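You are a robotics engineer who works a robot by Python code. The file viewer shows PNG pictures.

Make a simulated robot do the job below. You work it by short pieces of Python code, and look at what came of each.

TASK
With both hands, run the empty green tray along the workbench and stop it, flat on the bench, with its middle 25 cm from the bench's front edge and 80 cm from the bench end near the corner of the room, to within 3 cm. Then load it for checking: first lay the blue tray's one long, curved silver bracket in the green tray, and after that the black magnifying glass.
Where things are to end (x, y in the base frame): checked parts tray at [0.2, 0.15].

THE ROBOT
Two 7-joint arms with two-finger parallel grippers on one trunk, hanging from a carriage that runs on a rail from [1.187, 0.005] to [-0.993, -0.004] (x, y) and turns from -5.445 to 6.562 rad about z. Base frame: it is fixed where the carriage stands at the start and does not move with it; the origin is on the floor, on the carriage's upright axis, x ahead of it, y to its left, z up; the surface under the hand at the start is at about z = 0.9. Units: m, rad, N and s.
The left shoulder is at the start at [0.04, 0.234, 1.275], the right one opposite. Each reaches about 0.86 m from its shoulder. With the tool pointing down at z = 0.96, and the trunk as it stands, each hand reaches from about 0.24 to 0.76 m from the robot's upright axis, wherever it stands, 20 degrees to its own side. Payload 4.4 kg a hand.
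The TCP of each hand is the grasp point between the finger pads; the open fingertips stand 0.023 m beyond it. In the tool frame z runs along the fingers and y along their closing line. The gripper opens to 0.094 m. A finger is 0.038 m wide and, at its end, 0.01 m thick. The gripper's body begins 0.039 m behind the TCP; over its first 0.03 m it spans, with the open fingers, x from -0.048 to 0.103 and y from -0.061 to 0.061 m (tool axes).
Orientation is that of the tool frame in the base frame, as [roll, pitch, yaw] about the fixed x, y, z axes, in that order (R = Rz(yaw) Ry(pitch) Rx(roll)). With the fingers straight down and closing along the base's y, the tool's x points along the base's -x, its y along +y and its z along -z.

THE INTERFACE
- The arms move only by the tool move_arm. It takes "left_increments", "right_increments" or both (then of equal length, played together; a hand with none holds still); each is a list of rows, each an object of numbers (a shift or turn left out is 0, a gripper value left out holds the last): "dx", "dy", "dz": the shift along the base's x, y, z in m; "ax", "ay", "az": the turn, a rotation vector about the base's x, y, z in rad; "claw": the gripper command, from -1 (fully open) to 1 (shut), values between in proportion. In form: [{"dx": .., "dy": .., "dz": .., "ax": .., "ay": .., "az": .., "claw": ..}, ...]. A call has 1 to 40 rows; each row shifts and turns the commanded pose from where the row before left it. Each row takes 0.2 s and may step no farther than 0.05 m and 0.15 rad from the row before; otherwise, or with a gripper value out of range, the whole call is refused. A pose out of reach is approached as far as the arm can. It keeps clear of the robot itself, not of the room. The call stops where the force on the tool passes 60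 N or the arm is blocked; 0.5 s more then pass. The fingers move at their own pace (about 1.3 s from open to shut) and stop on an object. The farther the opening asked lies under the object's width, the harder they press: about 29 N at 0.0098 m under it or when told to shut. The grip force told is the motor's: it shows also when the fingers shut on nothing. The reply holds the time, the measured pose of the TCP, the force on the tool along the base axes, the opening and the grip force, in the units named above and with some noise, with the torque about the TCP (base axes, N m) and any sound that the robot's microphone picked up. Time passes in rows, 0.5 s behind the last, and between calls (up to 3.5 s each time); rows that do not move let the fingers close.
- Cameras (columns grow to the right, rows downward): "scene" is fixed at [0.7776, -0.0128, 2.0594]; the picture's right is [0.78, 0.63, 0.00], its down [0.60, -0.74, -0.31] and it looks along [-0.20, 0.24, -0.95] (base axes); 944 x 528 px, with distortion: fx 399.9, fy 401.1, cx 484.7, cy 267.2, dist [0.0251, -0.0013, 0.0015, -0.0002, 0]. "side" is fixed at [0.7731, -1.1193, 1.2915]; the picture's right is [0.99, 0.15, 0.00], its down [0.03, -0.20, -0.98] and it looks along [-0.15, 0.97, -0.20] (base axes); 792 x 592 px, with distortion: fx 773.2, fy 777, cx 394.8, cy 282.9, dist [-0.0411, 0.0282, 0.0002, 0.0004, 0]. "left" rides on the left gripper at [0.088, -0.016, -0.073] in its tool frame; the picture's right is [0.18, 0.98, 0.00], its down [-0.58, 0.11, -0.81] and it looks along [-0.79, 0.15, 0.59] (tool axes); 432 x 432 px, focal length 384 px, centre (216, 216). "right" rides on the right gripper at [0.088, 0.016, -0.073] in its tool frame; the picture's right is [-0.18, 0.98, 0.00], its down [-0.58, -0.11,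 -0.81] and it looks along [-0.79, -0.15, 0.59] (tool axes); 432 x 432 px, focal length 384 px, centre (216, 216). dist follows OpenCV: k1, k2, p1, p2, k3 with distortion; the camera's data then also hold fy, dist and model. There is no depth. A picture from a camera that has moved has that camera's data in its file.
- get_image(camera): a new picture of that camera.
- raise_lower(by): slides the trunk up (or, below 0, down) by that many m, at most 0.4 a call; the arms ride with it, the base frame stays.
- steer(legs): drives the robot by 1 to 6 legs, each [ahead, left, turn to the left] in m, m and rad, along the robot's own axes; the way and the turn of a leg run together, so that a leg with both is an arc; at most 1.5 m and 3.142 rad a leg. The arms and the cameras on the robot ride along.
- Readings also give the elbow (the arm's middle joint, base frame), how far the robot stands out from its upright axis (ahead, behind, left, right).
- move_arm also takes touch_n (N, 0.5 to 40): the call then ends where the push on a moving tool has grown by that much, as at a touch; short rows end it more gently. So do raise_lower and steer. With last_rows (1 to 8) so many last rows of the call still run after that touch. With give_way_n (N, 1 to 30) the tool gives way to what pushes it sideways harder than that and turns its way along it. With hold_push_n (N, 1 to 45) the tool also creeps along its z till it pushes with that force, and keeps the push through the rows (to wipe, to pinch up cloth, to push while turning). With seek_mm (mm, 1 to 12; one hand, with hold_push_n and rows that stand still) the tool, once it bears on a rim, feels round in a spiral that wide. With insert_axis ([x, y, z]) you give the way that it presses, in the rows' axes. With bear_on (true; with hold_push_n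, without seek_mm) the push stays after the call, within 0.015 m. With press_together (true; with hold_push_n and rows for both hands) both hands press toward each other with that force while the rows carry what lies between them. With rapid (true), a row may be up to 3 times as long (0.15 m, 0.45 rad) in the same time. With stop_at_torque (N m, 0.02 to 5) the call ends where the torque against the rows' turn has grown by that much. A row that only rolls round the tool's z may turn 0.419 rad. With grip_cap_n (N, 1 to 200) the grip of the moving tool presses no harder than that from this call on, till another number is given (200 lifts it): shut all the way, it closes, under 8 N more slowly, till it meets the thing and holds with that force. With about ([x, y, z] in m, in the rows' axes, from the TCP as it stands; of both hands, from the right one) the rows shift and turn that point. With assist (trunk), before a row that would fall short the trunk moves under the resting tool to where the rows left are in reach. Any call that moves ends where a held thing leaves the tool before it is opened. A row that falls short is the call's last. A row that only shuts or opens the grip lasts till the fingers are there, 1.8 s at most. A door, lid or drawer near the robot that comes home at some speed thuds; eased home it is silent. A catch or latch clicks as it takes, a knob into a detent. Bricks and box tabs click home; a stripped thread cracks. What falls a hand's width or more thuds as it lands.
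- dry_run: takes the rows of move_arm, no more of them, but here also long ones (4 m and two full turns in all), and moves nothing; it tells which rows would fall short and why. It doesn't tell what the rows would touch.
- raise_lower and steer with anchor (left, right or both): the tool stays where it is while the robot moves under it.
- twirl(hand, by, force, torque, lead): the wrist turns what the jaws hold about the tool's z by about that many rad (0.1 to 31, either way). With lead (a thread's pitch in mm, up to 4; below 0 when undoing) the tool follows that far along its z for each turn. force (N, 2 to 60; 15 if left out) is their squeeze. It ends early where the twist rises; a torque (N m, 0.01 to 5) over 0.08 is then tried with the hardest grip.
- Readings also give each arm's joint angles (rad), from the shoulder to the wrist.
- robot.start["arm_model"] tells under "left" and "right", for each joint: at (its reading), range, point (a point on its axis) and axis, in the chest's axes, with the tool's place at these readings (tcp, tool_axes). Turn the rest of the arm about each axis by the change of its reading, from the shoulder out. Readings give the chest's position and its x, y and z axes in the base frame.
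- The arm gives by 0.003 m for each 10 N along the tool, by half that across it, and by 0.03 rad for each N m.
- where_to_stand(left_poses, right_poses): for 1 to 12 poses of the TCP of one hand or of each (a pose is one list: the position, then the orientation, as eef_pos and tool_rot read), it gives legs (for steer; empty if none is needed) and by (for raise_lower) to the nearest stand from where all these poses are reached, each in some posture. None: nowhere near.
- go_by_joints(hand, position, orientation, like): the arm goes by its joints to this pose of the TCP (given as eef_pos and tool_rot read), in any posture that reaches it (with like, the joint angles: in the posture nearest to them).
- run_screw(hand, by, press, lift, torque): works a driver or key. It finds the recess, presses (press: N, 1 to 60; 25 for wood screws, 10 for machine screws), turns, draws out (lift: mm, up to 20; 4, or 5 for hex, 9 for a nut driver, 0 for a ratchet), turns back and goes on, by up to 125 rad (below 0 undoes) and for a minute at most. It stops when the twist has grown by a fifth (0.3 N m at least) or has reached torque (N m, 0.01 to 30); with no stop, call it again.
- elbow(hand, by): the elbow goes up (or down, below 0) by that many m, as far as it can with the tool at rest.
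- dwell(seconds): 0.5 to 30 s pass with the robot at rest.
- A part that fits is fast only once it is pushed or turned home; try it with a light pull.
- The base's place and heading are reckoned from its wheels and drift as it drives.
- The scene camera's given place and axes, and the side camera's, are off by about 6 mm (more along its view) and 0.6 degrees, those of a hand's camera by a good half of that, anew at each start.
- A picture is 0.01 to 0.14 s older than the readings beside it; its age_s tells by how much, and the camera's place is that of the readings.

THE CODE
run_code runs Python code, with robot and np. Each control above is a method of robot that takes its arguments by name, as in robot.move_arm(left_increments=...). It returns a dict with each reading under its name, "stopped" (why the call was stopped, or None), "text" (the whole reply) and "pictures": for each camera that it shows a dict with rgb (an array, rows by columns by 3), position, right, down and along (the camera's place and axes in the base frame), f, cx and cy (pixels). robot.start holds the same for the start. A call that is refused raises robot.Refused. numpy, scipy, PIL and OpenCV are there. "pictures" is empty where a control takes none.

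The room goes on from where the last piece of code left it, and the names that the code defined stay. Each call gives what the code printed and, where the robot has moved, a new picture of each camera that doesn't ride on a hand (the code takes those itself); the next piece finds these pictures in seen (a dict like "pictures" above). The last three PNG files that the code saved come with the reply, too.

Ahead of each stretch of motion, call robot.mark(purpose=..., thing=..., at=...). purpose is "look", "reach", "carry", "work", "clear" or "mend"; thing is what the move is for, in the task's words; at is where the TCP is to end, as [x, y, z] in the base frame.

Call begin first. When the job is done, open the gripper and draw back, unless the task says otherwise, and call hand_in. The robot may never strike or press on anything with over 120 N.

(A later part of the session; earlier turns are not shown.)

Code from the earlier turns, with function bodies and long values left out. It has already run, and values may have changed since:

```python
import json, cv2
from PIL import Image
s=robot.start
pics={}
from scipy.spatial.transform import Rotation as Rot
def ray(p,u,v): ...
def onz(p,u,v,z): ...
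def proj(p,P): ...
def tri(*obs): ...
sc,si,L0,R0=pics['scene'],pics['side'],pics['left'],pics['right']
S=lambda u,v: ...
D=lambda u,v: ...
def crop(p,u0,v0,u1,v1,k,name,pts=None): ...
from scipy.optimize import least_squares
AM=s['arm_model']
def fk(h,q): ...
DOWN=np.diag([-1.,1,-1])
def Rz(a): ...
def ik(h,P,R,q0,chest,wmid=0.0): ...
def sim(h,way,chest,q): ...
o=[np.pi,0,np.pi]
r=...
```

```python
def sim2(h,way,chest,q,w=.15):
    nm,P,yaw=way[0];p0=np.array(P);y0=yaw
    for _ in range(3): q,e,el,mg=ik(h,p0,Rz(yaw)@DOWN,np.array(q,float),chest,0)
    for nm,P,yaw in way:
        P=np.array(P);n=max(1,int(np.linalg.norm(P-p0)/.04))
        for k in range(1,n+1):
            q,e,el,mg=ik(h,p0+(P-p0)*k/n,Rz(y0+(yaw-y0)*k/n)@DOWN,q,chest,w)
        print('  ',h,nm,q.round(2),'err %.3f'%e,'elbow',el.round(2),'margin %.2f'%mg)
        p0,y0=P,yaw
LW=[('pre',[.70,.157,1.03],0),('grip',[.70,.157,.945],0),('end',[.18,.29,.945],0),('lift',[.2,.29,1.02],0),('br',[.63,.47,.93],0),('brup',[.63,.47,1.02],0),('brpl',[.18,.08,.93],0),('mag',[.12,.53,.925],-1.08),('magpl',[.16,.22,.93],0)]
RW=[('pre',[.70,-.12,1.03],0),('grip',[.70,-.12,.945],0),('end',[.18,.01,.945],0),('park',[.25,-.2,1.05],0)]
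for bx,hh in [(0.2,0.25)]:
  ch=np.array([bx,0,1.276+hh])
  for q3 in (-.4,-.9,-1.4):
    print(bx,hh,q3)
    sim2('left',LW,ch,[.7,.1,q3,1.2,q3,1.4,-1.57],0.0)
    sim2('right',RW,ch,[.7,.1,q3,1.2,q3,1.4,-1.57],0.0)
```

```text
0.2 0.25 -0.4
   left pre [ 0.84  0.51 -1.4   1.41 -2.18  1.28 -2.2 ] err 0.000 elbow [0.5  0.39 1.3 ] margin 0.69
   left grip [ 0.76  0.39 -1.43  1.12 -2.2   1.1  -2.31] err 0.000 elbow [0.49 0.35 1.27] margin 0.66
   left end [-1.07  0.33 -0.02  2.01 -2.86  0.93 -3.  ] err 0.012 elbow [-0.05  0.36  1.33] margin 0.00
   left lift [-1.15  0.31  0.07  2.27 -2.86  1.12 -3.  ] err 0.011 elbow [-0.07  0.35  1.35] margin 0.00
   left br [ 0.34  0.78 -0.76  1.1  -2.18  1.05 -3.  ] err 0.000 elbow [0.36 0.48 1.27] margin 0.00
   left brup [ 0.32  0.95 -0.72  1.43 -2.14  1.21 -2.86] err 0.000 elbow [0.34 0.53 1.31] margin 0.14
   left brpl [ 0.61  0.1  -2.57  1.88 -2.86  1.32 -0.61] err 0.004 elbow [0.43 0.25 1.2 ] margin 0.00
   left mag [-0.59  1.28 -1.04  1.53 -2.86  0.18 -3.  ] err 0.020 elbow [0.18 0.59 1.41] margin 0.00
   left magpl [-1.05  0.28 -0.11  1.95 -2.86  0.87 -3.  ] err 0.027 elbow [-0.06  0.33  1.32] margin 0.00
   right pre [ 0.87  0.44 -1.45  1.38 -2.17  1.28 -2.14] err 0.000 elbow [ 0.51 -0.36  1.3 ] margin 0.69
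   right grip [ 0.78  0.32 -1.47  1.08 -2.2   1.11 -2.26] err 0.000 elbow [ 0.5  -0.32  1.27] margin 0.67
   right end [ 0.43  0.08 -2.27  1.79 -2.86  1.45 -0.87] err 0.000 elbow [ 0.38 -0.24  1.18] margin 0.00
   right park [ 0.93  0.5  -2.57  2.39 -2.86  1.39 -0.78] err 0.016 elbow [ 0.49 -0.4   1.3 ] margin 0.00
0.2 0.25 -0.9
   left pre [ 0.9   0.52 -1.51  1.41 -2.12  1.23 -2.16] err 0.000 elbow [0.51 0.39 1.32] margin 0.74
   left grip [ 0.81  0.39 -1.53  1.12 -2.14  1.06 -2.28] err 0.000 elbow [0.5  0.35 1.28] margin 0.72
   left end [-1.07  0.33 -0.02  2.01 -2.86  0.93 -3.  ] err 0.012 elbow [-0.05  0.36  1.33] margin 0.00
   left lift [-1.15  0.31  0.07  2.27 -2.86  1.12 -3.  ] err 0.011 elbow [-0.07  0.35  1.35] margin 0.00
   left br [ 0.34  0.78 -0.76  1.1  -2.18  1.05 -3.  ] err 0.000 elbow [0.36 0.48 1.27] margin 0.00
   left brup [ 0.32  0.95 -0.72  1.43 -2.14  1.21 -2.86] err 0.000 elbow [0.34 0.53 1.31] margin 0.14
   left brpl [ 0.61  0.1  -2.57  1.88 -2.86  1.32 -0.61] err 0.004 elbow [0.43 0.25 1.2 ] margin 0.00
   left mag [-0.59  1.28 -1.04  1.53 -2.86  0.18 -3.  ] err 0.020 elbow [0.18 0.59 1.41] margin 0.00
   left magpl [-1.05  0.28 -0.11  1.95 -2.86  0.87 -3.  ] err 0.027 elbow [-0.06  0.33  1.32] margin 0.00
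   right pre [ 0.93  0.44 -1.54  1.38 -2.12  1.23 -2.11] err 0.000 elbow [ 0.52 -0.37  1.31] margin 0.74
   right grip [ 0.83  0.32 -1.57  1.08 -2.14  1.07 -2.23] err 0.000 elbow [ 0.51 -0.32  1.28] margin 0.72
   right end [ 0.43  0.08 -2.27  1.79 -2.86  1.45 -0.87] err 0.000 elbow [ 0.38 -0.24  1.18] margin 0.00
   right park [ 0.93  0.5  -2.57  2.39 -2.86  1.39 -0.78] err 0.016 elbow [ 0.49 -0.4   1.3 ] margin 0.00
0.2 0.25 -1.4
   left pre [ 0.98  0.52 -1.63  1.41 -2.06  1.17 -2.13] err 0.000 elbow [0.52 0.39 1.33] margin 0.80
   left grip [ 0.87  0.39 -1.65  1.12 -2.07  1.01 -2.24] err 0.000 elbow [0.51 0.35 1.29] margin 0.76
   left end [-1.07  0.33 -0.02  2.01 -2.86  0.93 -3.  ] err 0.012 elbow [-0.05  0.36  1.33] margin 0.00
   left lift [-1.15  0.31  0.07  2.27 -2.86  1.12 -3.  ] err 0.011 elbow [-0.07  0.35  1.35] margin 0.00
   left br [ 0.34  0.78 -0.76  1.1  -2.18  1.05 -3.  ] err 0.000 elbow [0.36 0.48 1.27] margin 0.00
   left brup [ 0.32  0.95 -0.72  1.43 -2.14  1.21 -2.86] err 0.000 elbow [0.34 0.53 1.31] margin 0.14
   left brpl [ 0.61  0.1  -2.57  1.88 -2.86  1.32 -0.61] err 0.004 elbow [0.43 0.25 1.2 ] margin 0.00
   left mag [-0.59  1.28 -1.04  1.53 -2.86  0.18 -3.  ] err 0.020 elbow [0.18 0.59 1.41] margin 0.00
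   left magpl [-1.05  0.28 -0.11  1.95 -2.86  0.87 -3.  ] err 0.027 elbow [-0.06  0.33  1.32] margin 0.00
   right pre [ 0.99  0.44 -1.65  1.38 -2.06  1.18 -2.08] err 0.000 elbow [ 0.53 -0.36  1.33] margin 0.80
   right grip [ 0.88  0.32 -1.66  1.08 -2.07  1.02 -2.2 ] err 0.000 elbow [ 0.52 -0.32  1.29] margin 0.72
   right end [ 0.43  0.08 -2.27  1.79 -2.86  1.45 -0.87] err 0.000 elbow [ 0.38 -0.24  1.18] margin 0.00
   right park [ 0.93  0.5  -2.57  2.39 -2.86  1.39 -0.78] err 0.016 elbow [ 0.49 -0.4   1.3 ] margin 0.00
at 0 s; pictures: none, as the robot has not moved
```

```python
def TR(yaw): return Rz(yaw)@np.diag([1.,-1,-1])
def sim3(h,way,th,hh=0,w=0.05):
    q=np.array(AM[h]['at']);p0,_,_=fk(h,q);y0=np.pi
    for nm,P,yaw,bx in way:
        c=np.array([bx,0,1.276+hh]);P=Rz(-th)@(np.array(P)-c);yaw=yaw-th
        n=max(2,int(np.linalg.norm(P-p0)/.03),int(abs(yaw-y0)/.2))
        for k in range(1,n+1):
            q,e,el,mg=ik(h,p0+(P-p0)*k/n,TR(y0+(yaw-y0)*k/n),q,np.zeros(3),w)
        print('  ',h,nm,q.round(2),'err %.3f'%e,'elbow',(Rz(th)@el+c).round(2),'margin %.2f'%mg)
        p0,y0=P,yaw
for th,xl,xr in [(-.35,.74,.59),(-.45,.76,.575)]:
    print(th)
    sim3('left',[('pre',[xl,.157,1.05],0,0),('grip',[xl,.157,.945],0,0),('end',[xl-.52,.29,.945],0,-.47),('lift',[.17,.47,1.04],0,-.47),('br',[.63,.47,.935],0,-.03),('brup',[.63,.47,1.03],0,-.03),('brpl',[.17,.09,.935],0,-.52),('mag',[.13,.515,.925],-1.08,-.52),('magpl',[.16,.22,.93],0,-.52)],th)
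    sim3('right',[('pre',[xr,-.12,1.05],np.pi,0),('grip',[xr,-.12,.945],np.pi,0),('end',[xr-.52,.01,.945],np.pi,-.47),('park',[0,-.25,1.06],np.pi,-.47)],th)
# tray edges as the right hand camera sees them
H=lambda u,v:(R0,(u-864+.5)/2-.5,(v+.5)/2-.5)
for uv in [(1110,394),(1502,342),(1511,10),(870,25)]: print(uv,onz(*H(*uv),.95))
for uv in [(118,798),(485,1135),(686,857)]: print(uv,onz(*S(*uv),.95))
for uv in [(565,1162),(987,548)]: print(uv,onz(*S(*uv),.9))
crop(sc,395,240,495,350,8,'a.png',[s['right_eef_pos']])
crop(si,300,20,460,200,6,'b.png',[s['right_eef_pos'],np.array(s['right_eef_pos'])+[-.019,-.057,-.023],np.array(s['right_eef_pos'])+[.019,-.057,-.023],np.array(s['right_eef_pos'])+[.019,.047,-.023]])
```

```text
-0.35
   left pre [ 1.37 -0.24  1.38  1.12  1.81  1.61 -0.5 ] err 0.000 elbow [0.44 0.03 1.21] margin 0.16
   left grip [ 1.24 -0.19  1.44  0.99  1.88  1.45 -0.44] err 0.000 elbow [0.44 0.05 1.16] margin 0.21
   left end [ 1.2  -0.11  1.49  1.26  1.94  1.5  -0.8 ] err 0.000 elbow [-0.03  0.08  1.14] margin 0.29
   left lift [ 1.3   0.2   1.46  1.33  1.87  1.66 -1.15] err 0.000 elbow [0.01 0.18 1.18] margin 0.35
   left br [ 1.17  0.25  1.58  1.11  1.96  1.48 -1.03] err 0.000 elbow [0.44 0.21 1.14] margin 0.53
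   left brup [ 1.31  0.23  1.49  1.23  1.86  1.61 -1.09] err 0.000 elbow [0.45 0.2  1.19] margin 0.39
   left brpl [ 1.12 -0.4   1.3   1.22  1.98  1.51 -0.42] err 0.000 elbow [-0.14 -0.02  1.13] margin 0.00
   left mag [ 0.98  0.37  1.36  1.01  2.26  1.61 -2.03] err 0.000 elbow [-0.08  0.26  1.09] margin 0.40
   left magpl [ 1.14 -0.25  1.42  1.32  1.98  1.5  -0.71] err 0.000 elbow [-0.11  0.03  1.13] margin 0.15
   right pre [ 1.44 -0.07 -1.55  0.99 -1.69  1.53 -2.43] err 0.000 elbow [ 0.32 -0.31  1.23] margin 0.33
   right grip [ 1.3  -0.12 -1.62  0.84 -1.76  1.38 -2.51] err 0.000 elbow [ 0.32 -0.28  1.18] margin 0.28
   right end [ 1.27 -0.29 -1.66  0.93 -1.8   1.4  -2.24] err 0.000 elbow [-0.15 -0.22  1.17] margin 0.12
   right park [ 1.47  0.45 -1.59  1.68 -1.67  1.52 -2.26] err 0.000 elbow [-0.23 -0.48  1.24] margin 0.49
-0.45
   left pre [ 1.37 -0.12  1.41  1.12  1.81  1.61 -0.53] err 0.000 elbow [0.46 0.02 1.21] margin 0.28
   left grip [ 1.24 -0.08  1.48  0.99  1.88  1.45 -0.47] err 0.000 elbow [0.46 0.04 1.16] margin 0.32
   left end [ 1.2   0.01  1.53  1.25  1.93  1.5  -0.82] err 0.000 elbow [-0.    0.07  1.14] margin 0.41
   left lift [ 1.29  0.3   1.51  1.39  1.86  1.66 -1.22] err 0.000 elbow [0.03 0.17 1.18] margin 0.34
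   left br [ 1.16  0.34  1.65  1.18  1.95  1.48 -1.1 ] err 0.000 elbow [0.46 0.2  1.14] margin 0.52
   left brup [ 1.3   0.33  1.54  1.3   1.85  1.62 -1.16] err 0.000 elbow [0.47 0.18 1.19] margin 0.39
   left brpl [ 1.27 -0.36  1.59  1.33  1.82  1.38 -0.55] err 0.000 elbow [-0.12 -0.05  1.17] margin 0.04
   left mag [ 1.08  0.44  1.62  1.08  2.04  1.51 -2.18] err 0.000 elbow [-0.04  0.24  1.12] margin 0.50
   left magpl [ 1.27 -0.18  1.68  1.42  1.84  1.37 -0.83] err 0.000 elbow [-0.08  0.01  1.16] margin 0.22
   right pre [ 1.44 -0.18 -1.56  0.94 -1.69  1.53 -2.47] err 0.000 elbow [ 0.3  -0.3   1.23] margin 0.22
   right grip [ 1.29 -0.23 -1.64  0.78 -1.76  1.38 -2.55] err 0.000 elbow [ 0.29 -0.27  1.18] margin 0.17
   right end [ 1.26 -0.39 -1.68  0.89 -1.8   1.4  -2.28] err 0.000 elbow [-0.18 -0.21  1.17] margin 0.01
   right park [ 1.47  0.32 -1.59  1.58 -1.66  1.52 -2.33] err 0.000 elbow [-0.25 -0.46  1.24] margin 0.48
(1110, 394) [ 0.9298 -0.1161  0.95  ]
(1502, 342) [0.9252 0.1657 0.95  ]
(1511, 10) [0.7043 0.1636 0.95  ]
(870, 25) [ 0.6576 -0.1235  0.95  ]
(118, 798) [ 0.5026 -0.1258  0.95  ]
(485, 1135) [ 0.9248 -0.1281  0.95  ]
(686, 857) [0.9271 0.155  0.95  ]
(565, 1162) [ 0.997 -0.106  0.9  ]
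(987, 548) [0.9946 0.5943 0.9   ]
at 0 s; pictures: a.png, b.png
```

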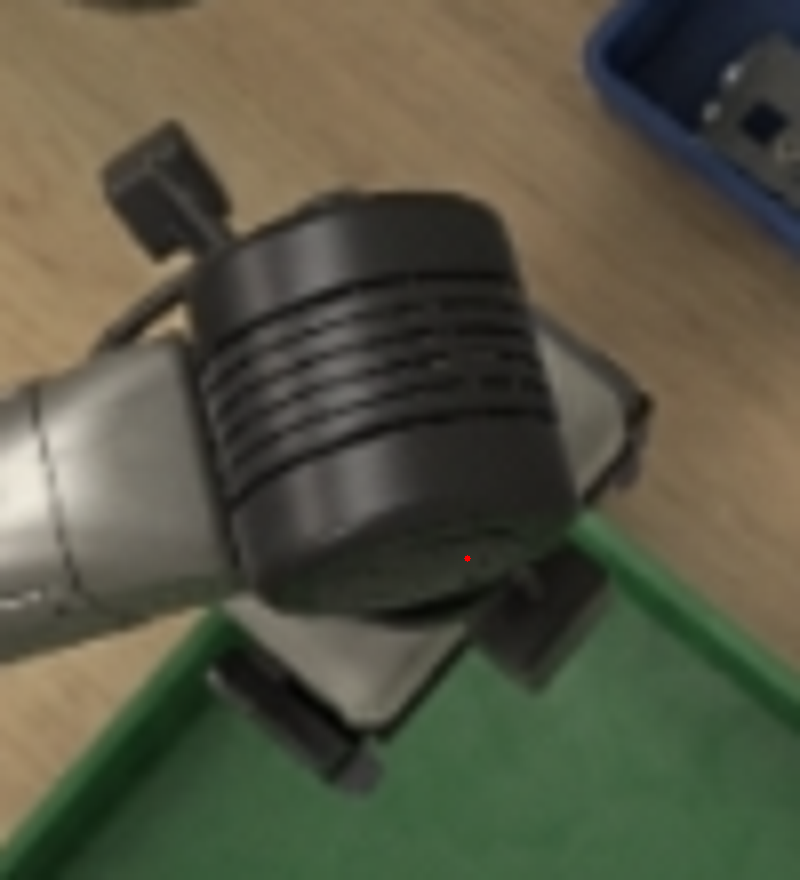

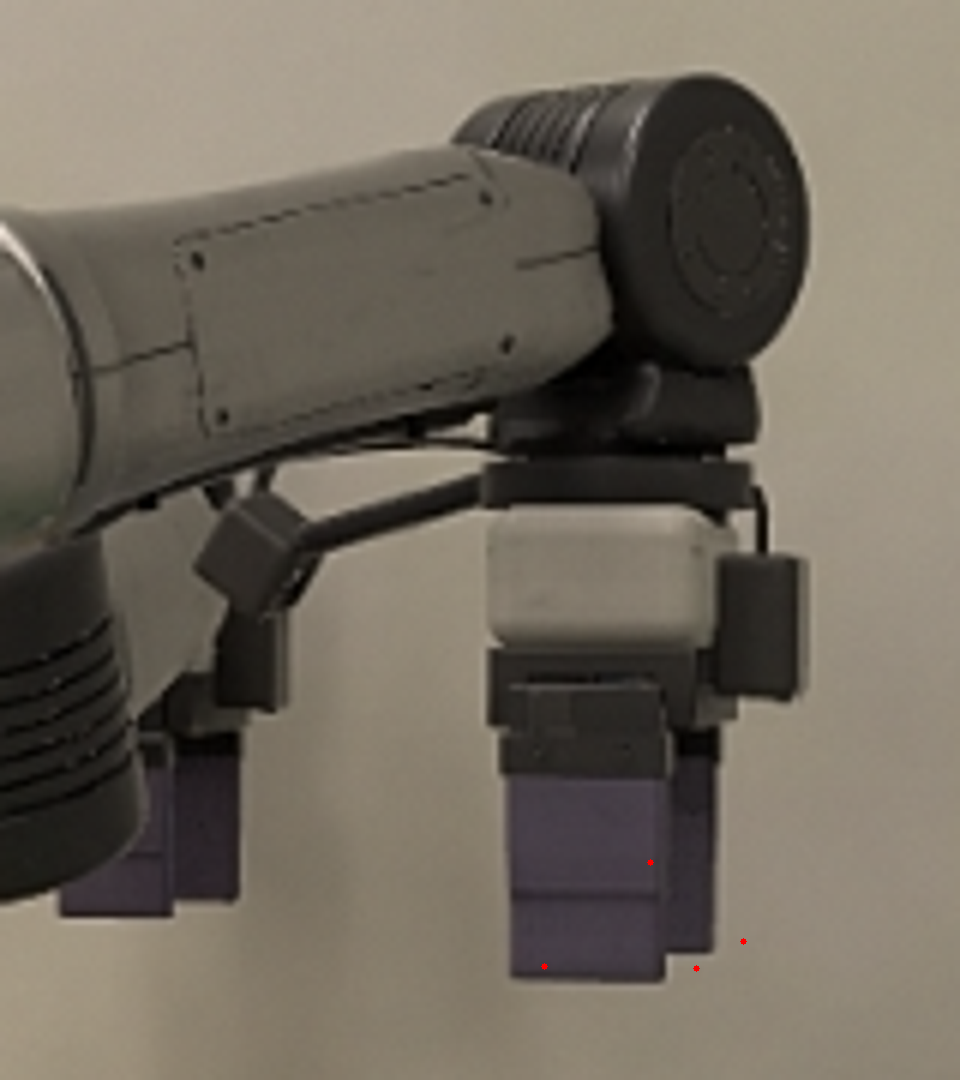

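```python
from scipy.interpolate import PchipInterpolator
last=robot.start
def show(r):
    global last; last=r
    print('stopped',r['stopped'],'t',r.get('time'))
    for h in('left','right'):
        print(h,r[h+'_eef_pos'],r[h+'_tool_rot'],'F',r[h+'_wrist_force'],'T',r[h+'_torque'],'gap',r[h+'_finger_gap'],r[h+'_grasp_force'],'q',r[h+'_joint angles'],'el',r[h+'_elbow'])
    print('base',r['robot x, y, heading'],'chest',r['chest position'])
    for k,v in r.items():
        if k not in robot.start and k!='text': print('  ',k,v)
def pose(h): return np.array(last[h+'_eef_pos']),Rot.from_euler('xyz',last[h+'_tool_rot']).as_matrix()
def claw(gap): return float(np.clip(1-2*gap/.094,-1,1))
def ease(n,a=.25):
    t=(np.arange(n)+.5)/n;v=np.minimum(1,np.minimum(t,1-t)/a+.1);return np.r_[0,np.cumsum(v)]/v.sum()
def curve(pts,r=.04):
    pts=[np.array(p,float) for p in pts];out=[pts[0]]
    for a,b,c in zip(pts,pts[1:],pts[2:]):
        la,lc=np.linalg.norm(a-b),np.linalg.norm(c-b)
        A=b+(a-b)*min(r/la,.5);C=b+(c-b)*min(r/lc,.5)
        out+=[(1-t)**2*A+2*t*(1-t)*b+t*t*C for t in np.linspace(0,1,12)]
    out.append(pts[-1]);return np.array(out)
def rows(h,pts,n,yaw=None,turn=None,gap=None,r=.04,win=(0,1),Rt=None):
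    p0,R=pose(h);C=curve([p0]+list(pts),r);d=np.r_[0,np.cumsum(np.linalg.norm(np.diff(C,axis=0),axis=1))]
    e=ease(n);P=np.stack([np.interp(e*d[-1],d,C[:,i]) for i in range(3)],1)
    Rs=[R]*(n+1)
    if yaw is not None:
        y0=np.arctan2(R[1,0],R[0,0]);dy=(yaw-y0+np.pi)%(2*np.pi)-np.pi
        if turn is not None and dy*turn<0: dy+=2*np.pi*np.sign(turn)
        res=Rot.from_matrix((TR(yaw) if Rt is None else Rt)@(Rz(dy)@R).T).as_rotvec()
        f=np.clip((e-win[0])/(win[1]-win[0]),0,1)
        Rs=[Rot.from_rotvec(res*k).as_matrix()@Rz(dy*k)@R for k in f]
    out=[]
    for i in range(n):
        v=P[i+1]-P[i];w=Rot.from_matrix(Rs[i+1]@Rs[i].T).as_rotvec()
        assert np.linalg.norm(v)<=.05 and np.linalg.norm(w)<=.15,(i,v,w)
        row=dict(zip(['dx','dy','dz','ax','ay','az'],map(float,np.r_[v,w])))
        if gap is not None: row['claw']=claw(gap)
        out.append(row)
    return out
def cam(c): return robot.get_image(camera=c)['pictures'][c]
robot.mark(purpose='reach',thing='green tray',at=[.745,.16,.945])
show(robot.steer(legs=[[0,0,-.37]]))
lr=rows('left',[[.745,.16,1.09],[.745,.16,1.03]],25,yaw=0,turn=-1,gap=.06,r=.06)
rr=rows('right',[[.585,-.119,1.03]],25,yaw=np.pi,gap=.06)
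print(robot.dry_run(left_increments=lr+[dict(dz=-.085),dict(dx=-.05,dy=.13)],right_increments=rr+[dict(dz=-.085),dict(dx=-.05,dy=.13)])['text'])
```

```text
stopped None t 1.8
left [0.5422, 0.3051, 1.2225] [3.141, 0.001, 2.769] F [-0.6, -0.2, 0.4] T [-0.01, 0.0, 0.02] gap 0.0937 0.1 q [1.548, -0.246, 1.223, 1.955, 1.459, 1.895, 1.417] el [0.447, 0.0102, 1.2782]
right [0.6012, -0.144, 1.2332] [3.141, -0.002, 2.771] F [0.0, 0.8, -0.1] T [0.0, -0.03, -0.02] gap 0.0942 0.1 q [1.7, -0.119, -1.389, 0.831, -1.587, 1.78, -2.182] el [0.3191, -0.2968, 1.3245]
base [-0.0001, 0.0001, -0.372] chest [0.0007, 0.0004, 1.2766]
every row is in reach
at 2 s; pictures: scene, side
```

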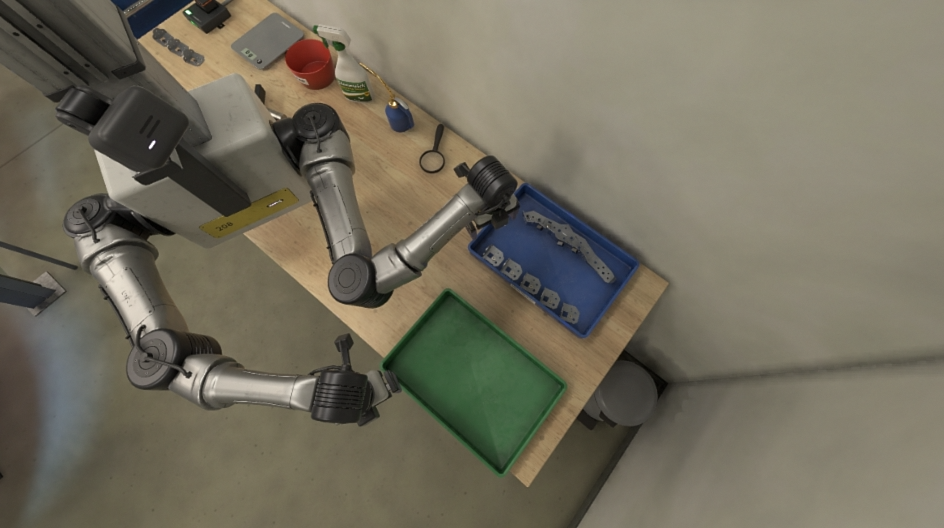

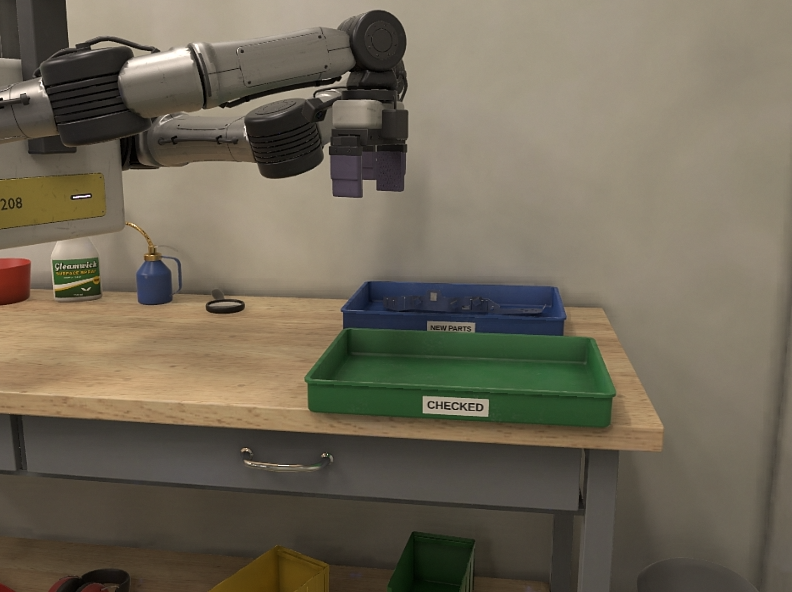

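```python
sc1,si1=seen['scene'],seen['side'];L1=cam('left');R1=cam('right')
show(robot.move_arm(left_increments=lr,right_increments=rr))
L2=cam('left');R2=cam('right')
def two(a,b,name): Image.fromarray(np.hstack([a['rgb'],b['rgb']])).resize((1728,864),Image.LANCZOS).save(name)
two(L1,R1,'a.png');two(L2,R2,'b.png')
```

```text
stopped None t 7.1
left [0.7446, 0.1589, 1.0305] [3.141, -0.001, 0.004] F [0.3, -0.4, -0.4] T [0.04, 0.0, -0.01] gap 0.0601 0.1 q [1.389, -0.213, 1.487, 1.105, 1.749, 1.531, -0.513] el [0.4462, 0.0251, 1.2115]
right [0.5853, -0.1184, 1.0305] [3.141, 0.005, -3.14] F [0.3, -0.4, 0.4] T [0.0, 0.0, 0.02] gap 0.0601 0.2 q [1.41, -0.089, -1.553, 0.983, -1.724, 1.504, -2.438] el [0.3133, -0.3028, 1.2209]
base [-0.0, 0.0002, -0.372] chest [0.0006, -0.0007, 1.2757]
   left joints allow a turn about the tool's z of [2.443, -3.491]
   right joints allow a turn about the tool's z of [5.585, -0.524]
at 7 s; pictures: scene, side, a.png, b.png
```

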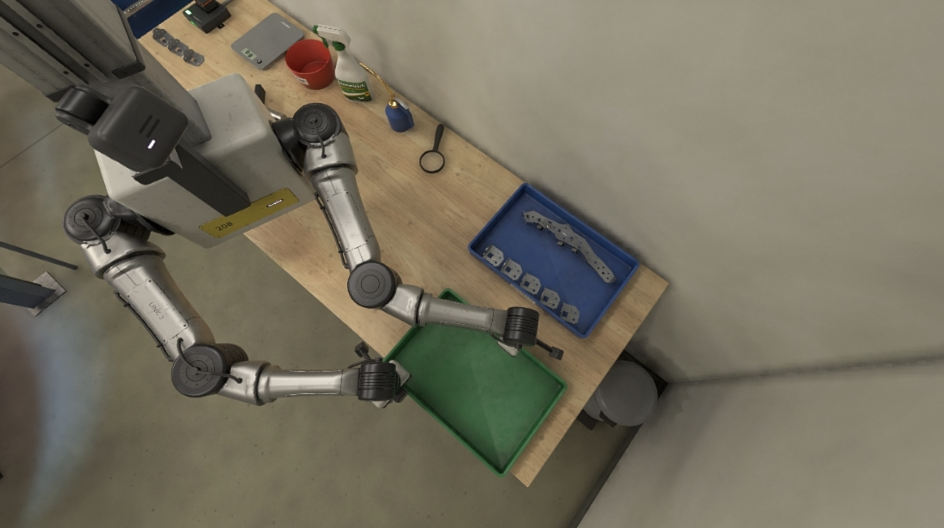

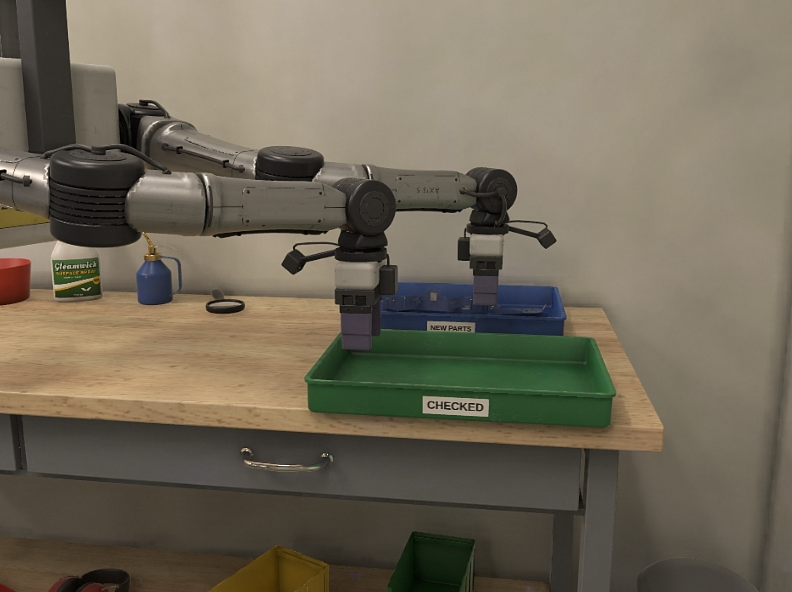

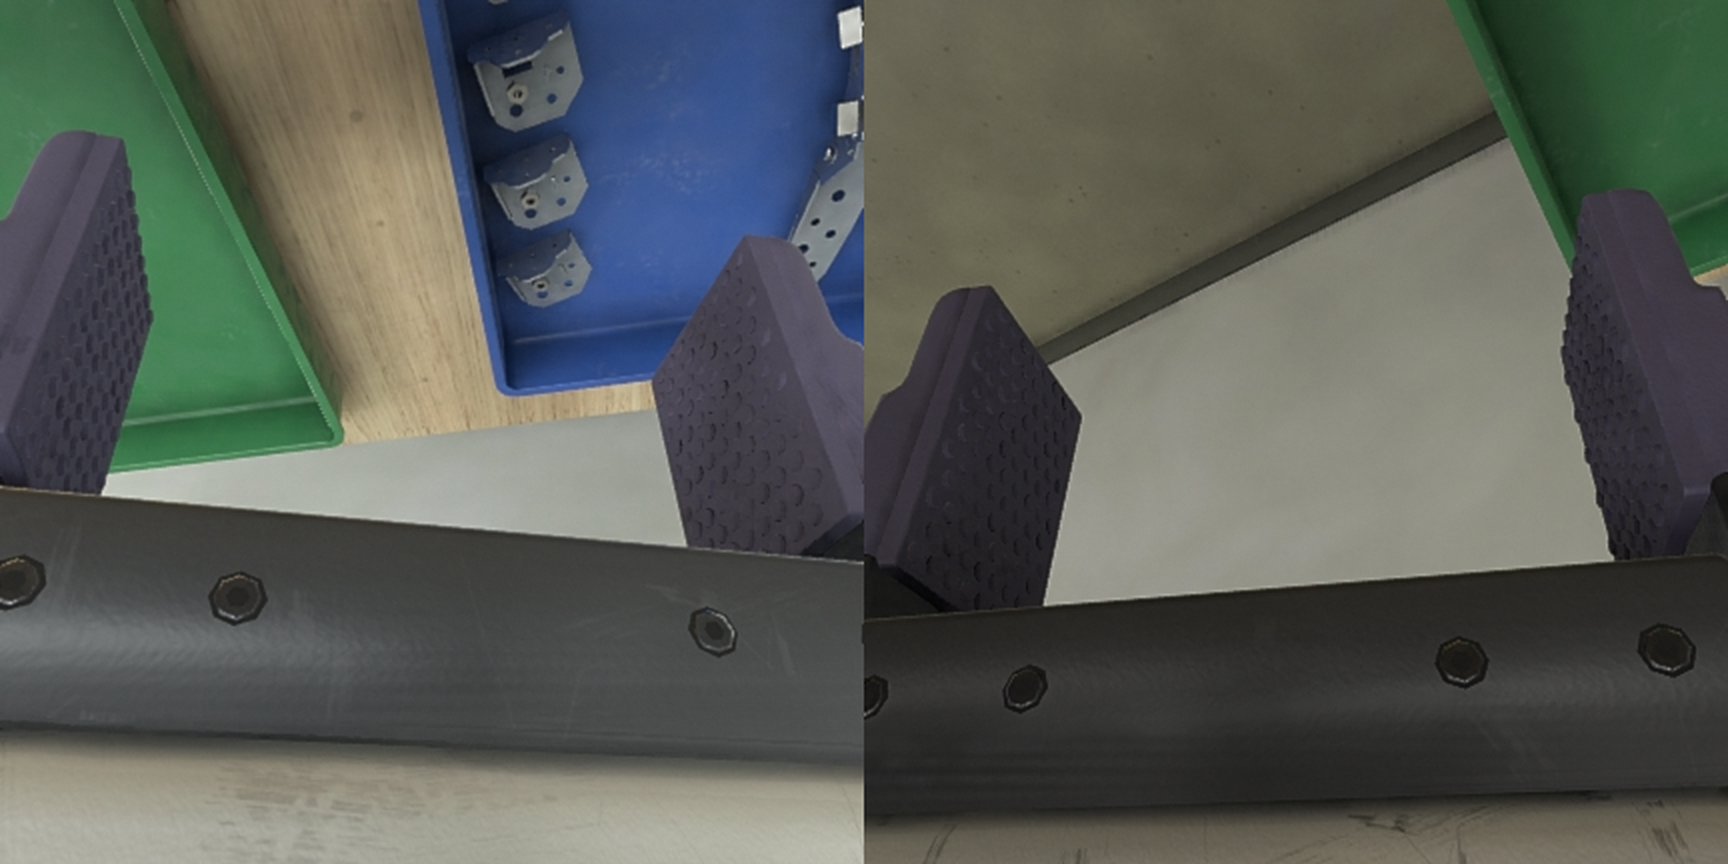

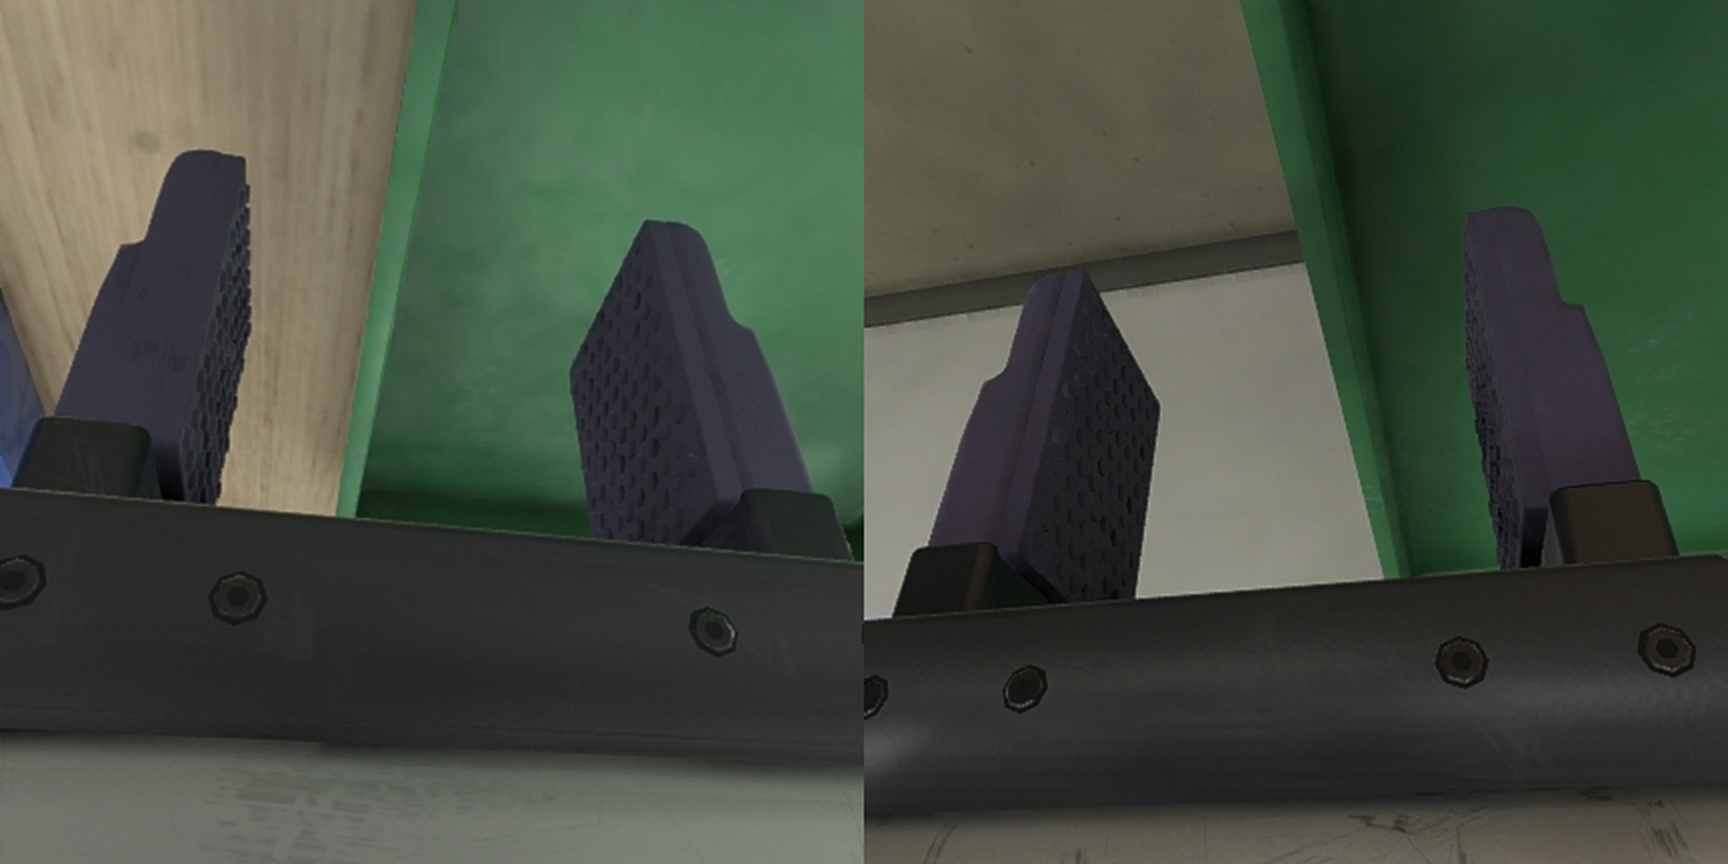

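```python
HL=lambda p,u,v:(p,(u+.5)/2-.5,(v+.5)/2-.5)
HR=lambda p,u,v:(p,(u-864+.5)/2-.5,(v+.5)/2-.5)
for uv in [(416,2),(457,2),(336,513),(356,515)]: print('L rim',onz(*HL(L2,*uv),.95))
for uv in [(246,158),(646,220),(570,378)]: print('L tip',onz(*HL(L2,*uv),1.0305-.023))
for uv in [(1241,2),(1279,2),(1382,576),(1398,575)]: print('R rim',onz(*HR(R2,*uv),.95))
for uv in [(1085,272),(1468,213),(1160,405)]: print('R tip',onz(*HR(R2,*uv),1.0305-.023))
print('knot',tri(HL(L2,146,141),HL(L1,356,116)))
print('corner',tri(HL(L1,342,443),HR(R0,1500,341)))
print('corners',[onz(sc1,*uv,.95) for uv in [(447,288),(380,366),(501,477),(568,385)]])
a=seen['scene']['rgb'].copy();k=3
a=np.array(Image.fromarray(a[:330,:440]).resize((1320,990),Image.BICUBIC))
for z,c in[(.9,(255,0,0)),(1.11,(0,255,255))]:
    q=proj(sc,[[-.1,-.1,z],[-.62,-.1,z],[-.62,.17,z],[-.1,.17,z]])
    cv2.polylines(a,[(q*3).astype(np.int32)],True,c,1)
Image.fromarray(a).save('a.png')
```

```text
L rim [0.7609 0.1651 0.95  ]
L rim [0.7624 0.1573 0.95  ]
L rim [0.5631 0.1632 0.95  ]
L rim [0.563  0.1552 0.95  ]
L tip [0.7612 0.1889 1.0075]
L tip [0.7618 0.1283 1.0075]
L tip [0.7236 0.1274 1.0075]
R rim [ 0.5644 -0.1238  0.95  ]
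R rim [ 0.5658 -0.1167  0.95  ]
R rim [ 0.8217 -0.1215  0.95  ]
R rim [ 0.822  -0.1143  0.95  ]
R tip [ 0.5756 -0.1506  1.0075]
R tip [ 0.5753 -0.0887  1.0075]
R tip [ 0.6118 -0.15    1.0075]
knot (array([0.6834, 0.2342, 0.899 ]), [0.0, 0.0])
corner (array([0.9177, 0.1631, 0.9527]), [0.0022, 0.0022])
corners [array([0.5032, 0.1525, 0.95  ]), array([ 0.5053, -0.1247,  0.95  ]), array([ 0.9228, -0.127 ,  0.95  ]), array([0.9259, 0.1551, 0.95  ])]
at 7 s; pictures: a.png
```

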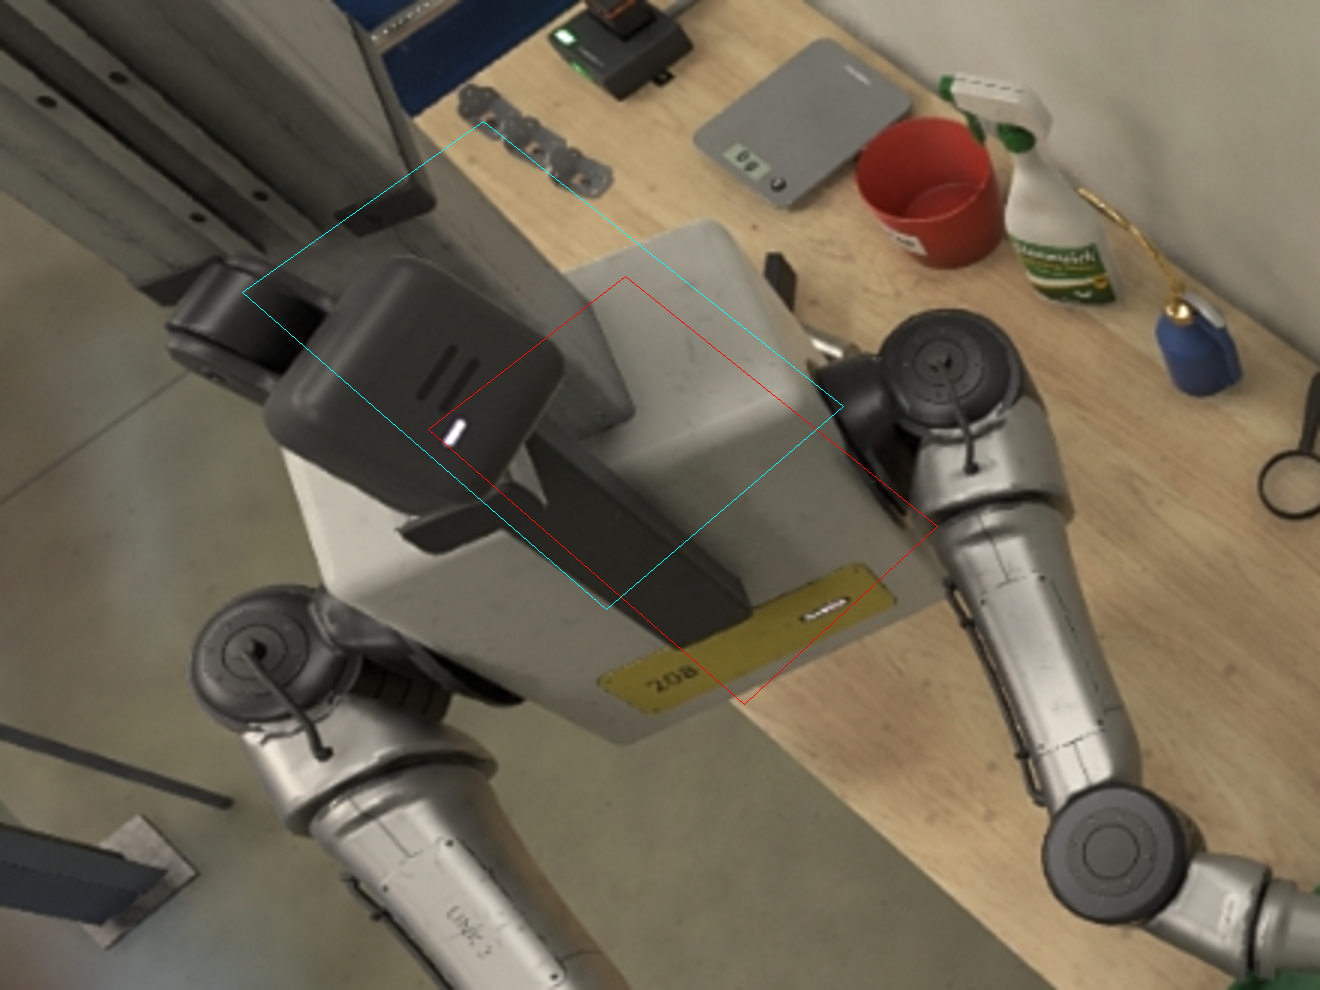

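```python
robot.mark(purpose='reach',thing='green tray',at=[.745,.161,.943])
lr=rows('left',[[.745,.161,.943]],7,yaw=0.005,gap=.035)+[dict(claw=1)]
rr=rows('right',[[.585,-.119,.943]],7,yaw=np.pi+.005,gap=.035)+[dict(claw=1)]
show(robot.move_arm(left_increments=lr,right_increments=rr))
L3=cam('left');R3=cam('right');two(L3,R3,'b.png')
```

```text
stopped None t 9.9
left [0.7448, 0.1603, 0.9435] [-3.141, 0.0, 0.006] F [-2.5, -3.4, 0.2] T [0.02, -0.04, 0.13] gap 0.004 29.0 q [1.274, -0.164, 1.536, 0.981, 1.808, 1.4, -0.454] el [0.4448, 0.047, 1.1696]
right [0.5842, -0.1165, 0.9434] [-3.14, -0.001, -3.136] F [2.1, 4.2, -0.2] T [0.08, 0.03, 0.05] gap 0.0039 28.8 q [1.288, -0.147, -1.62, 0.833, -1.775, 1.382, -2.513] el [0.3104, -0.2797, 1.1715]
base [-0.0001, 0.0002, -0.372] chest [0.0005, -0.0006, 1.2757]
   left joints allow a turn about the tool's z of [2.618, -3.491]
   right joints allow a turn about the tool's z of [5.585, -0.349]
at 10 s; pictures: scene, side, b.png
```

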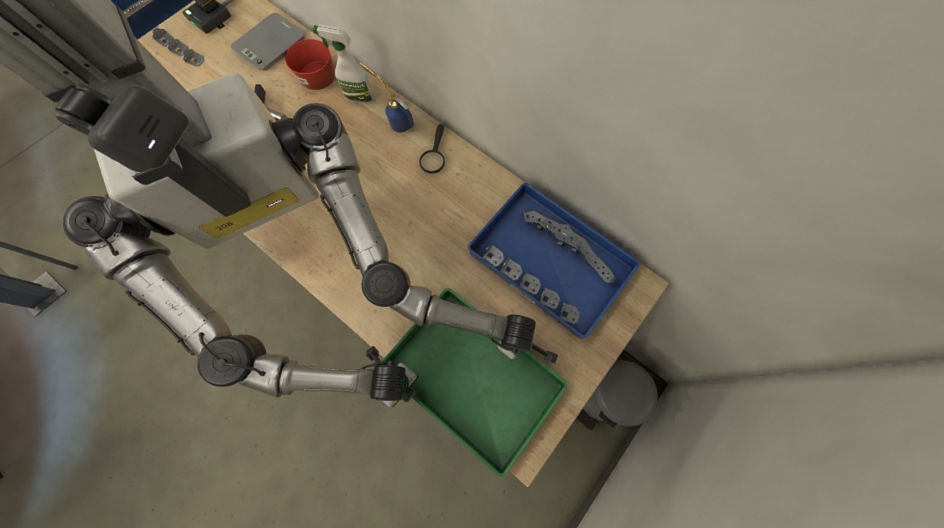

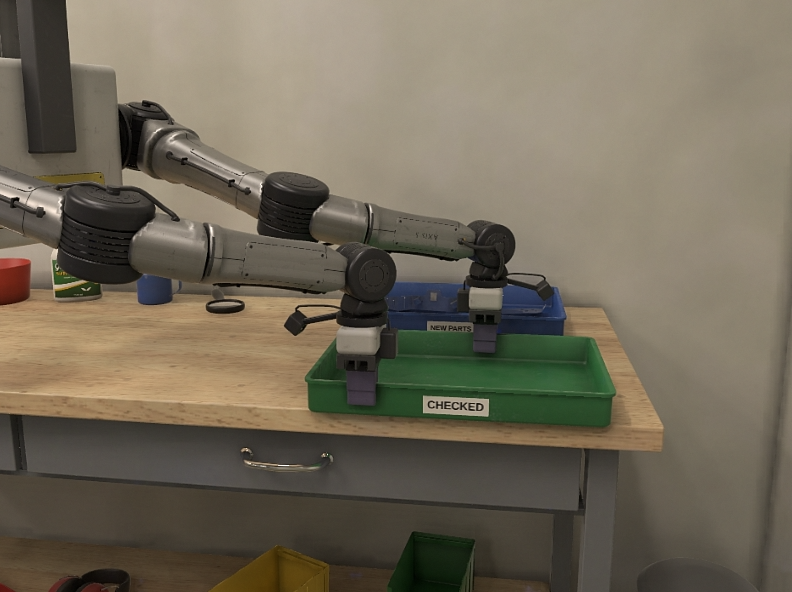

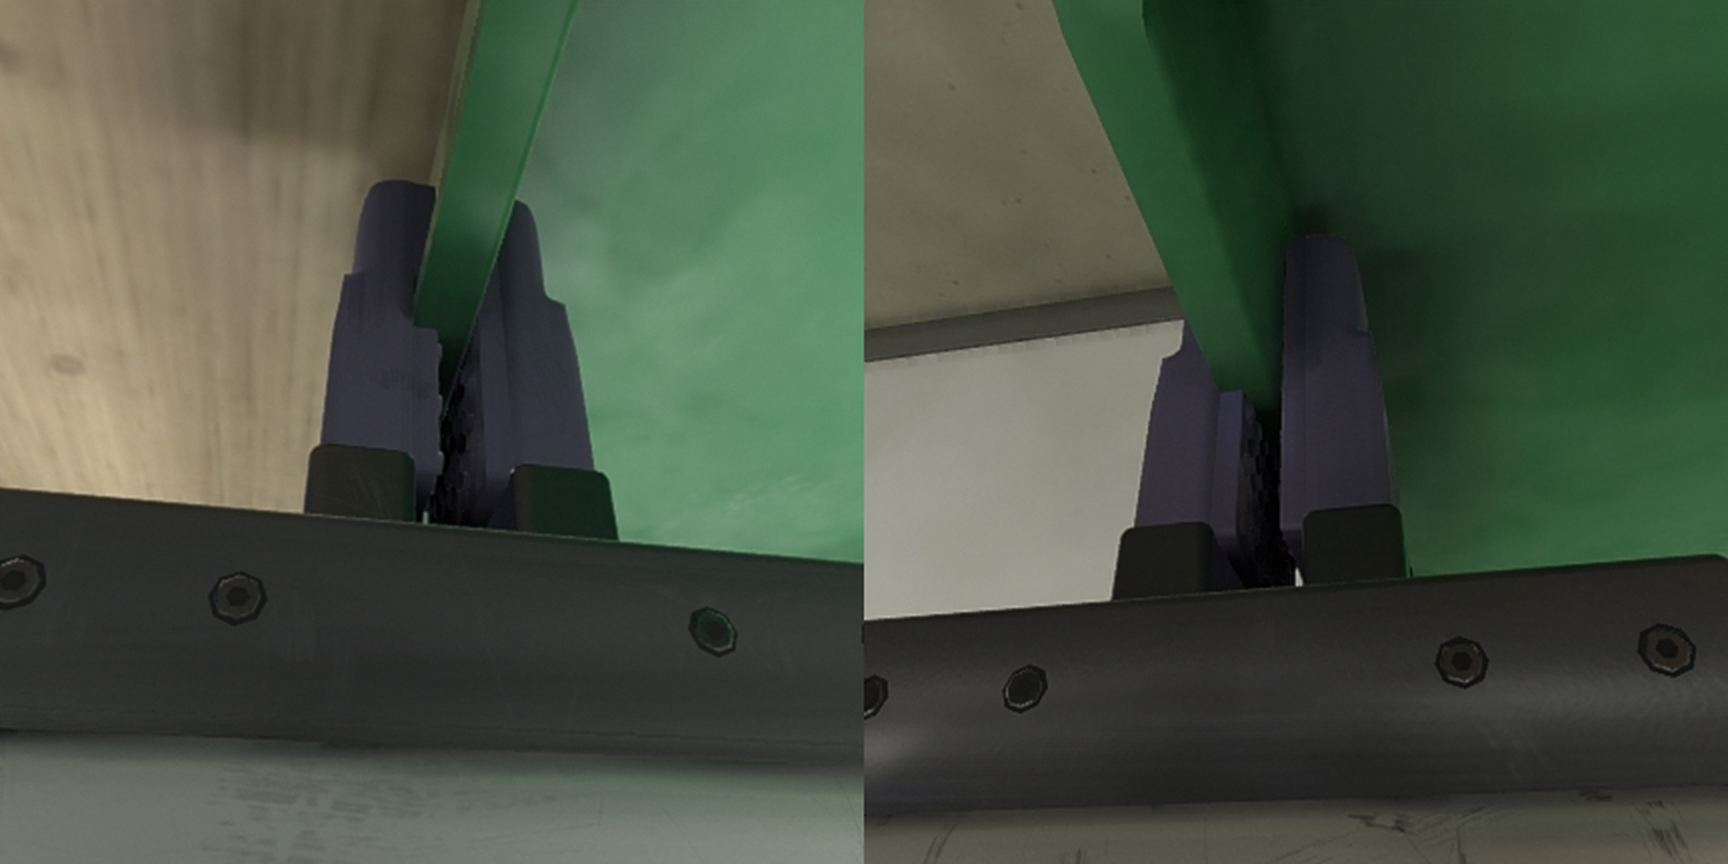

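```python
d=robot.dry_run(left_increments=[dict(dx=-.03,dy=.13)],right_increments=[dict(dx=-.03,dy=.13)])['text'];print(d)
def rail(dx):
    a=.0041-last['robot x, y, heading'][2]
    return [[dx*np.cos(a),dx*np.sin(a),0]]
if 'every row' in d:
    robot.mark(purpose='work',thing='green tray',at=[.227,.288,.943])
    r=robot.steer(legs=rail(-.487));show(r)
```

```text
every row is in reach
stopped None t 12.9
left [0.256, 0.1615, 0.9429] [3.141, 0.001, 0.01] F [-2.0, -4.1, 0.7] T [0.04, -0.55, 0.09] gap 0.004 29.0 q [1.274, -0.164, 1.536, 0.981, 1.808, 1.4, -0.454] el [-0.0446, 0.0457, 1.1676]
right [0.0964, -0.116, 0.9418] [3.14, -0.002, -3.133] F [1.7, 4.4, 0.3] T [-0.04, 0.01, 0.11] gap 0.0039 28.5 q [1.288, -0.145, -1.618, 0.833, -1.773, 1.382, -2.517] el [-0.1745, -0.2819, 1.1724]
base [-0.4847, -0.003, -0.37] chest [-0.4873, -0.0011, 1.2761]
at 13 s; pictures: scene, side
```

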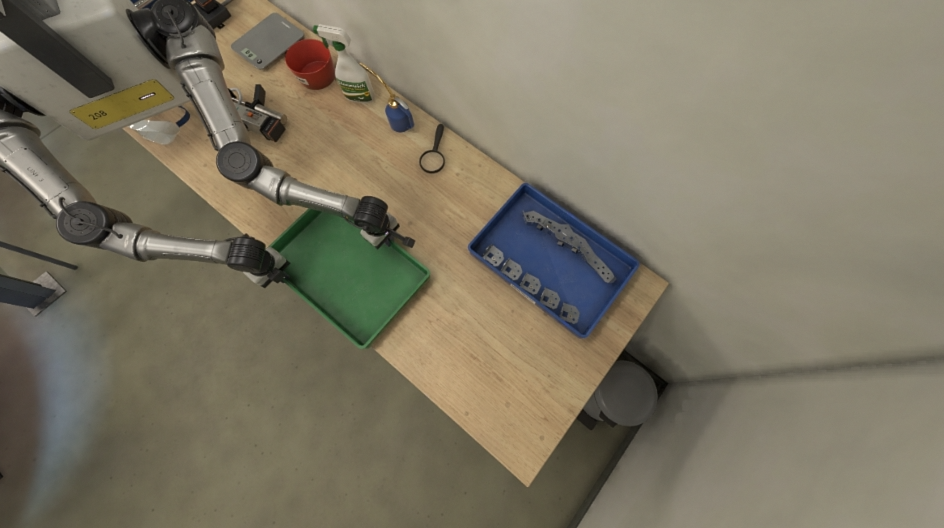

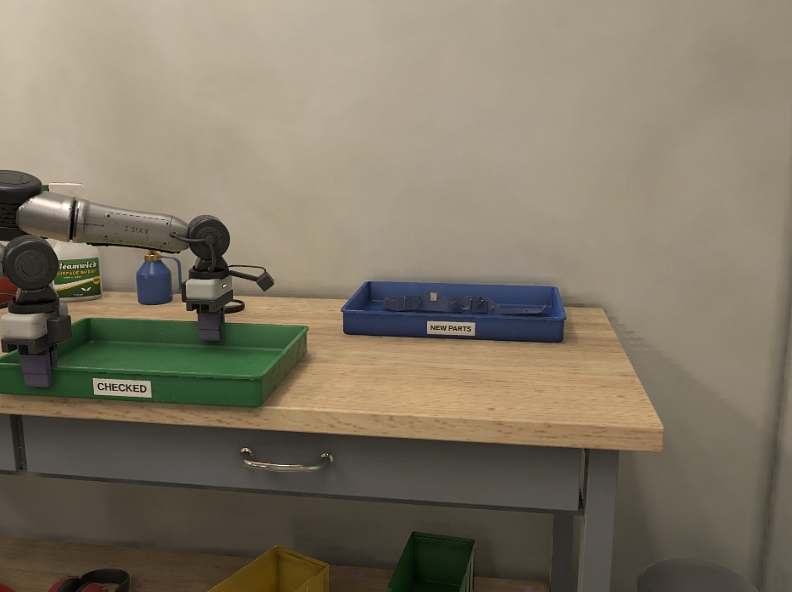

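```python
sc2,si2=seen['scene'],seen['side']
def ortho(p,x0,x1,y0,y1,z,res=.001,grid=.05):
    xs=np.arange(x0,x1,res);ys=np.arange(y1,y0,-res);X,Y=np.meshgrid(xs,ys)
    q=proj(p,np.stack([X.ravel(),Y.ravel(),np.full(X.size,z)],1)).reshape(*X.shape,2).astype(np.float32)
    a=cv2.remap(p['rgb'],q[...,0],q[...,1],cv2.INTER_CUBIC)
    if grid:
        b=a.copy()
        for x in np.arange(np.ceil(x0/grid),x1/grid)*grid:
            u=int(round((x-x0)/res));cv2.line(b,(u,0),(u,a.shape[0]),(255,255,0),1);cv2.putText(b,'%.2f'%x,(u+2,12),0,.45,(255,255,255),1)
        for y in np.arange(np.ceil(y0/grid),y1/grid)*grid:
            v=int(round((y1-y)/res));cv2.line(b,(0,v),(a.shape[1],v),(255,255,0),1);cv2.putText(b,'%.2f'%y,(2,v-2),0,.45,(255,255,255),1)
        a=cv2.addWeighted(a,.55,b,.45,0)
    return a
Image.fromarray(np.vstack([ortho(sc1,-.05,1.05,-.17,.22,.95,.0008),ortho(sc2,-.05,1.05,-.17,.22,.95,.0008)])).save('a.png')
def gbox(p):
    a=ortho(p,-.1,1.05,-.2,.36,.95,.001,0).astype(int);m=((a[...,1]-a[...,0]>8)&(a[...,1]-a[...,2]>8)).astype(np.uint8)
    m=cv2.morphologyEx(m,cv2.MORPH_OPEN,np.ones((7,7)))
    v,u=np.nonzero(m);P=np.stack([-.1+u*.001,.36-v*.001],1).astype(np.float32)
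    return cv2.minAreaRect(P)
print(gbox(sc1),gbox(sc2))
Image.fromarray(ortho(sc2,-.6,1.05,-.17,.65,.9,.001)).save('b.png')
```

```text
((0.7129999995231628, 0.012999996542930603), (0.43199995160102844, 0.28999996185302734), 0.0) ((0.22655820846557617, 0.01577158272266388), (0.43266332149505615, 0.29118356108665466), 0.535452127456665)
at 13 s; pictures: a.png, b.png
```

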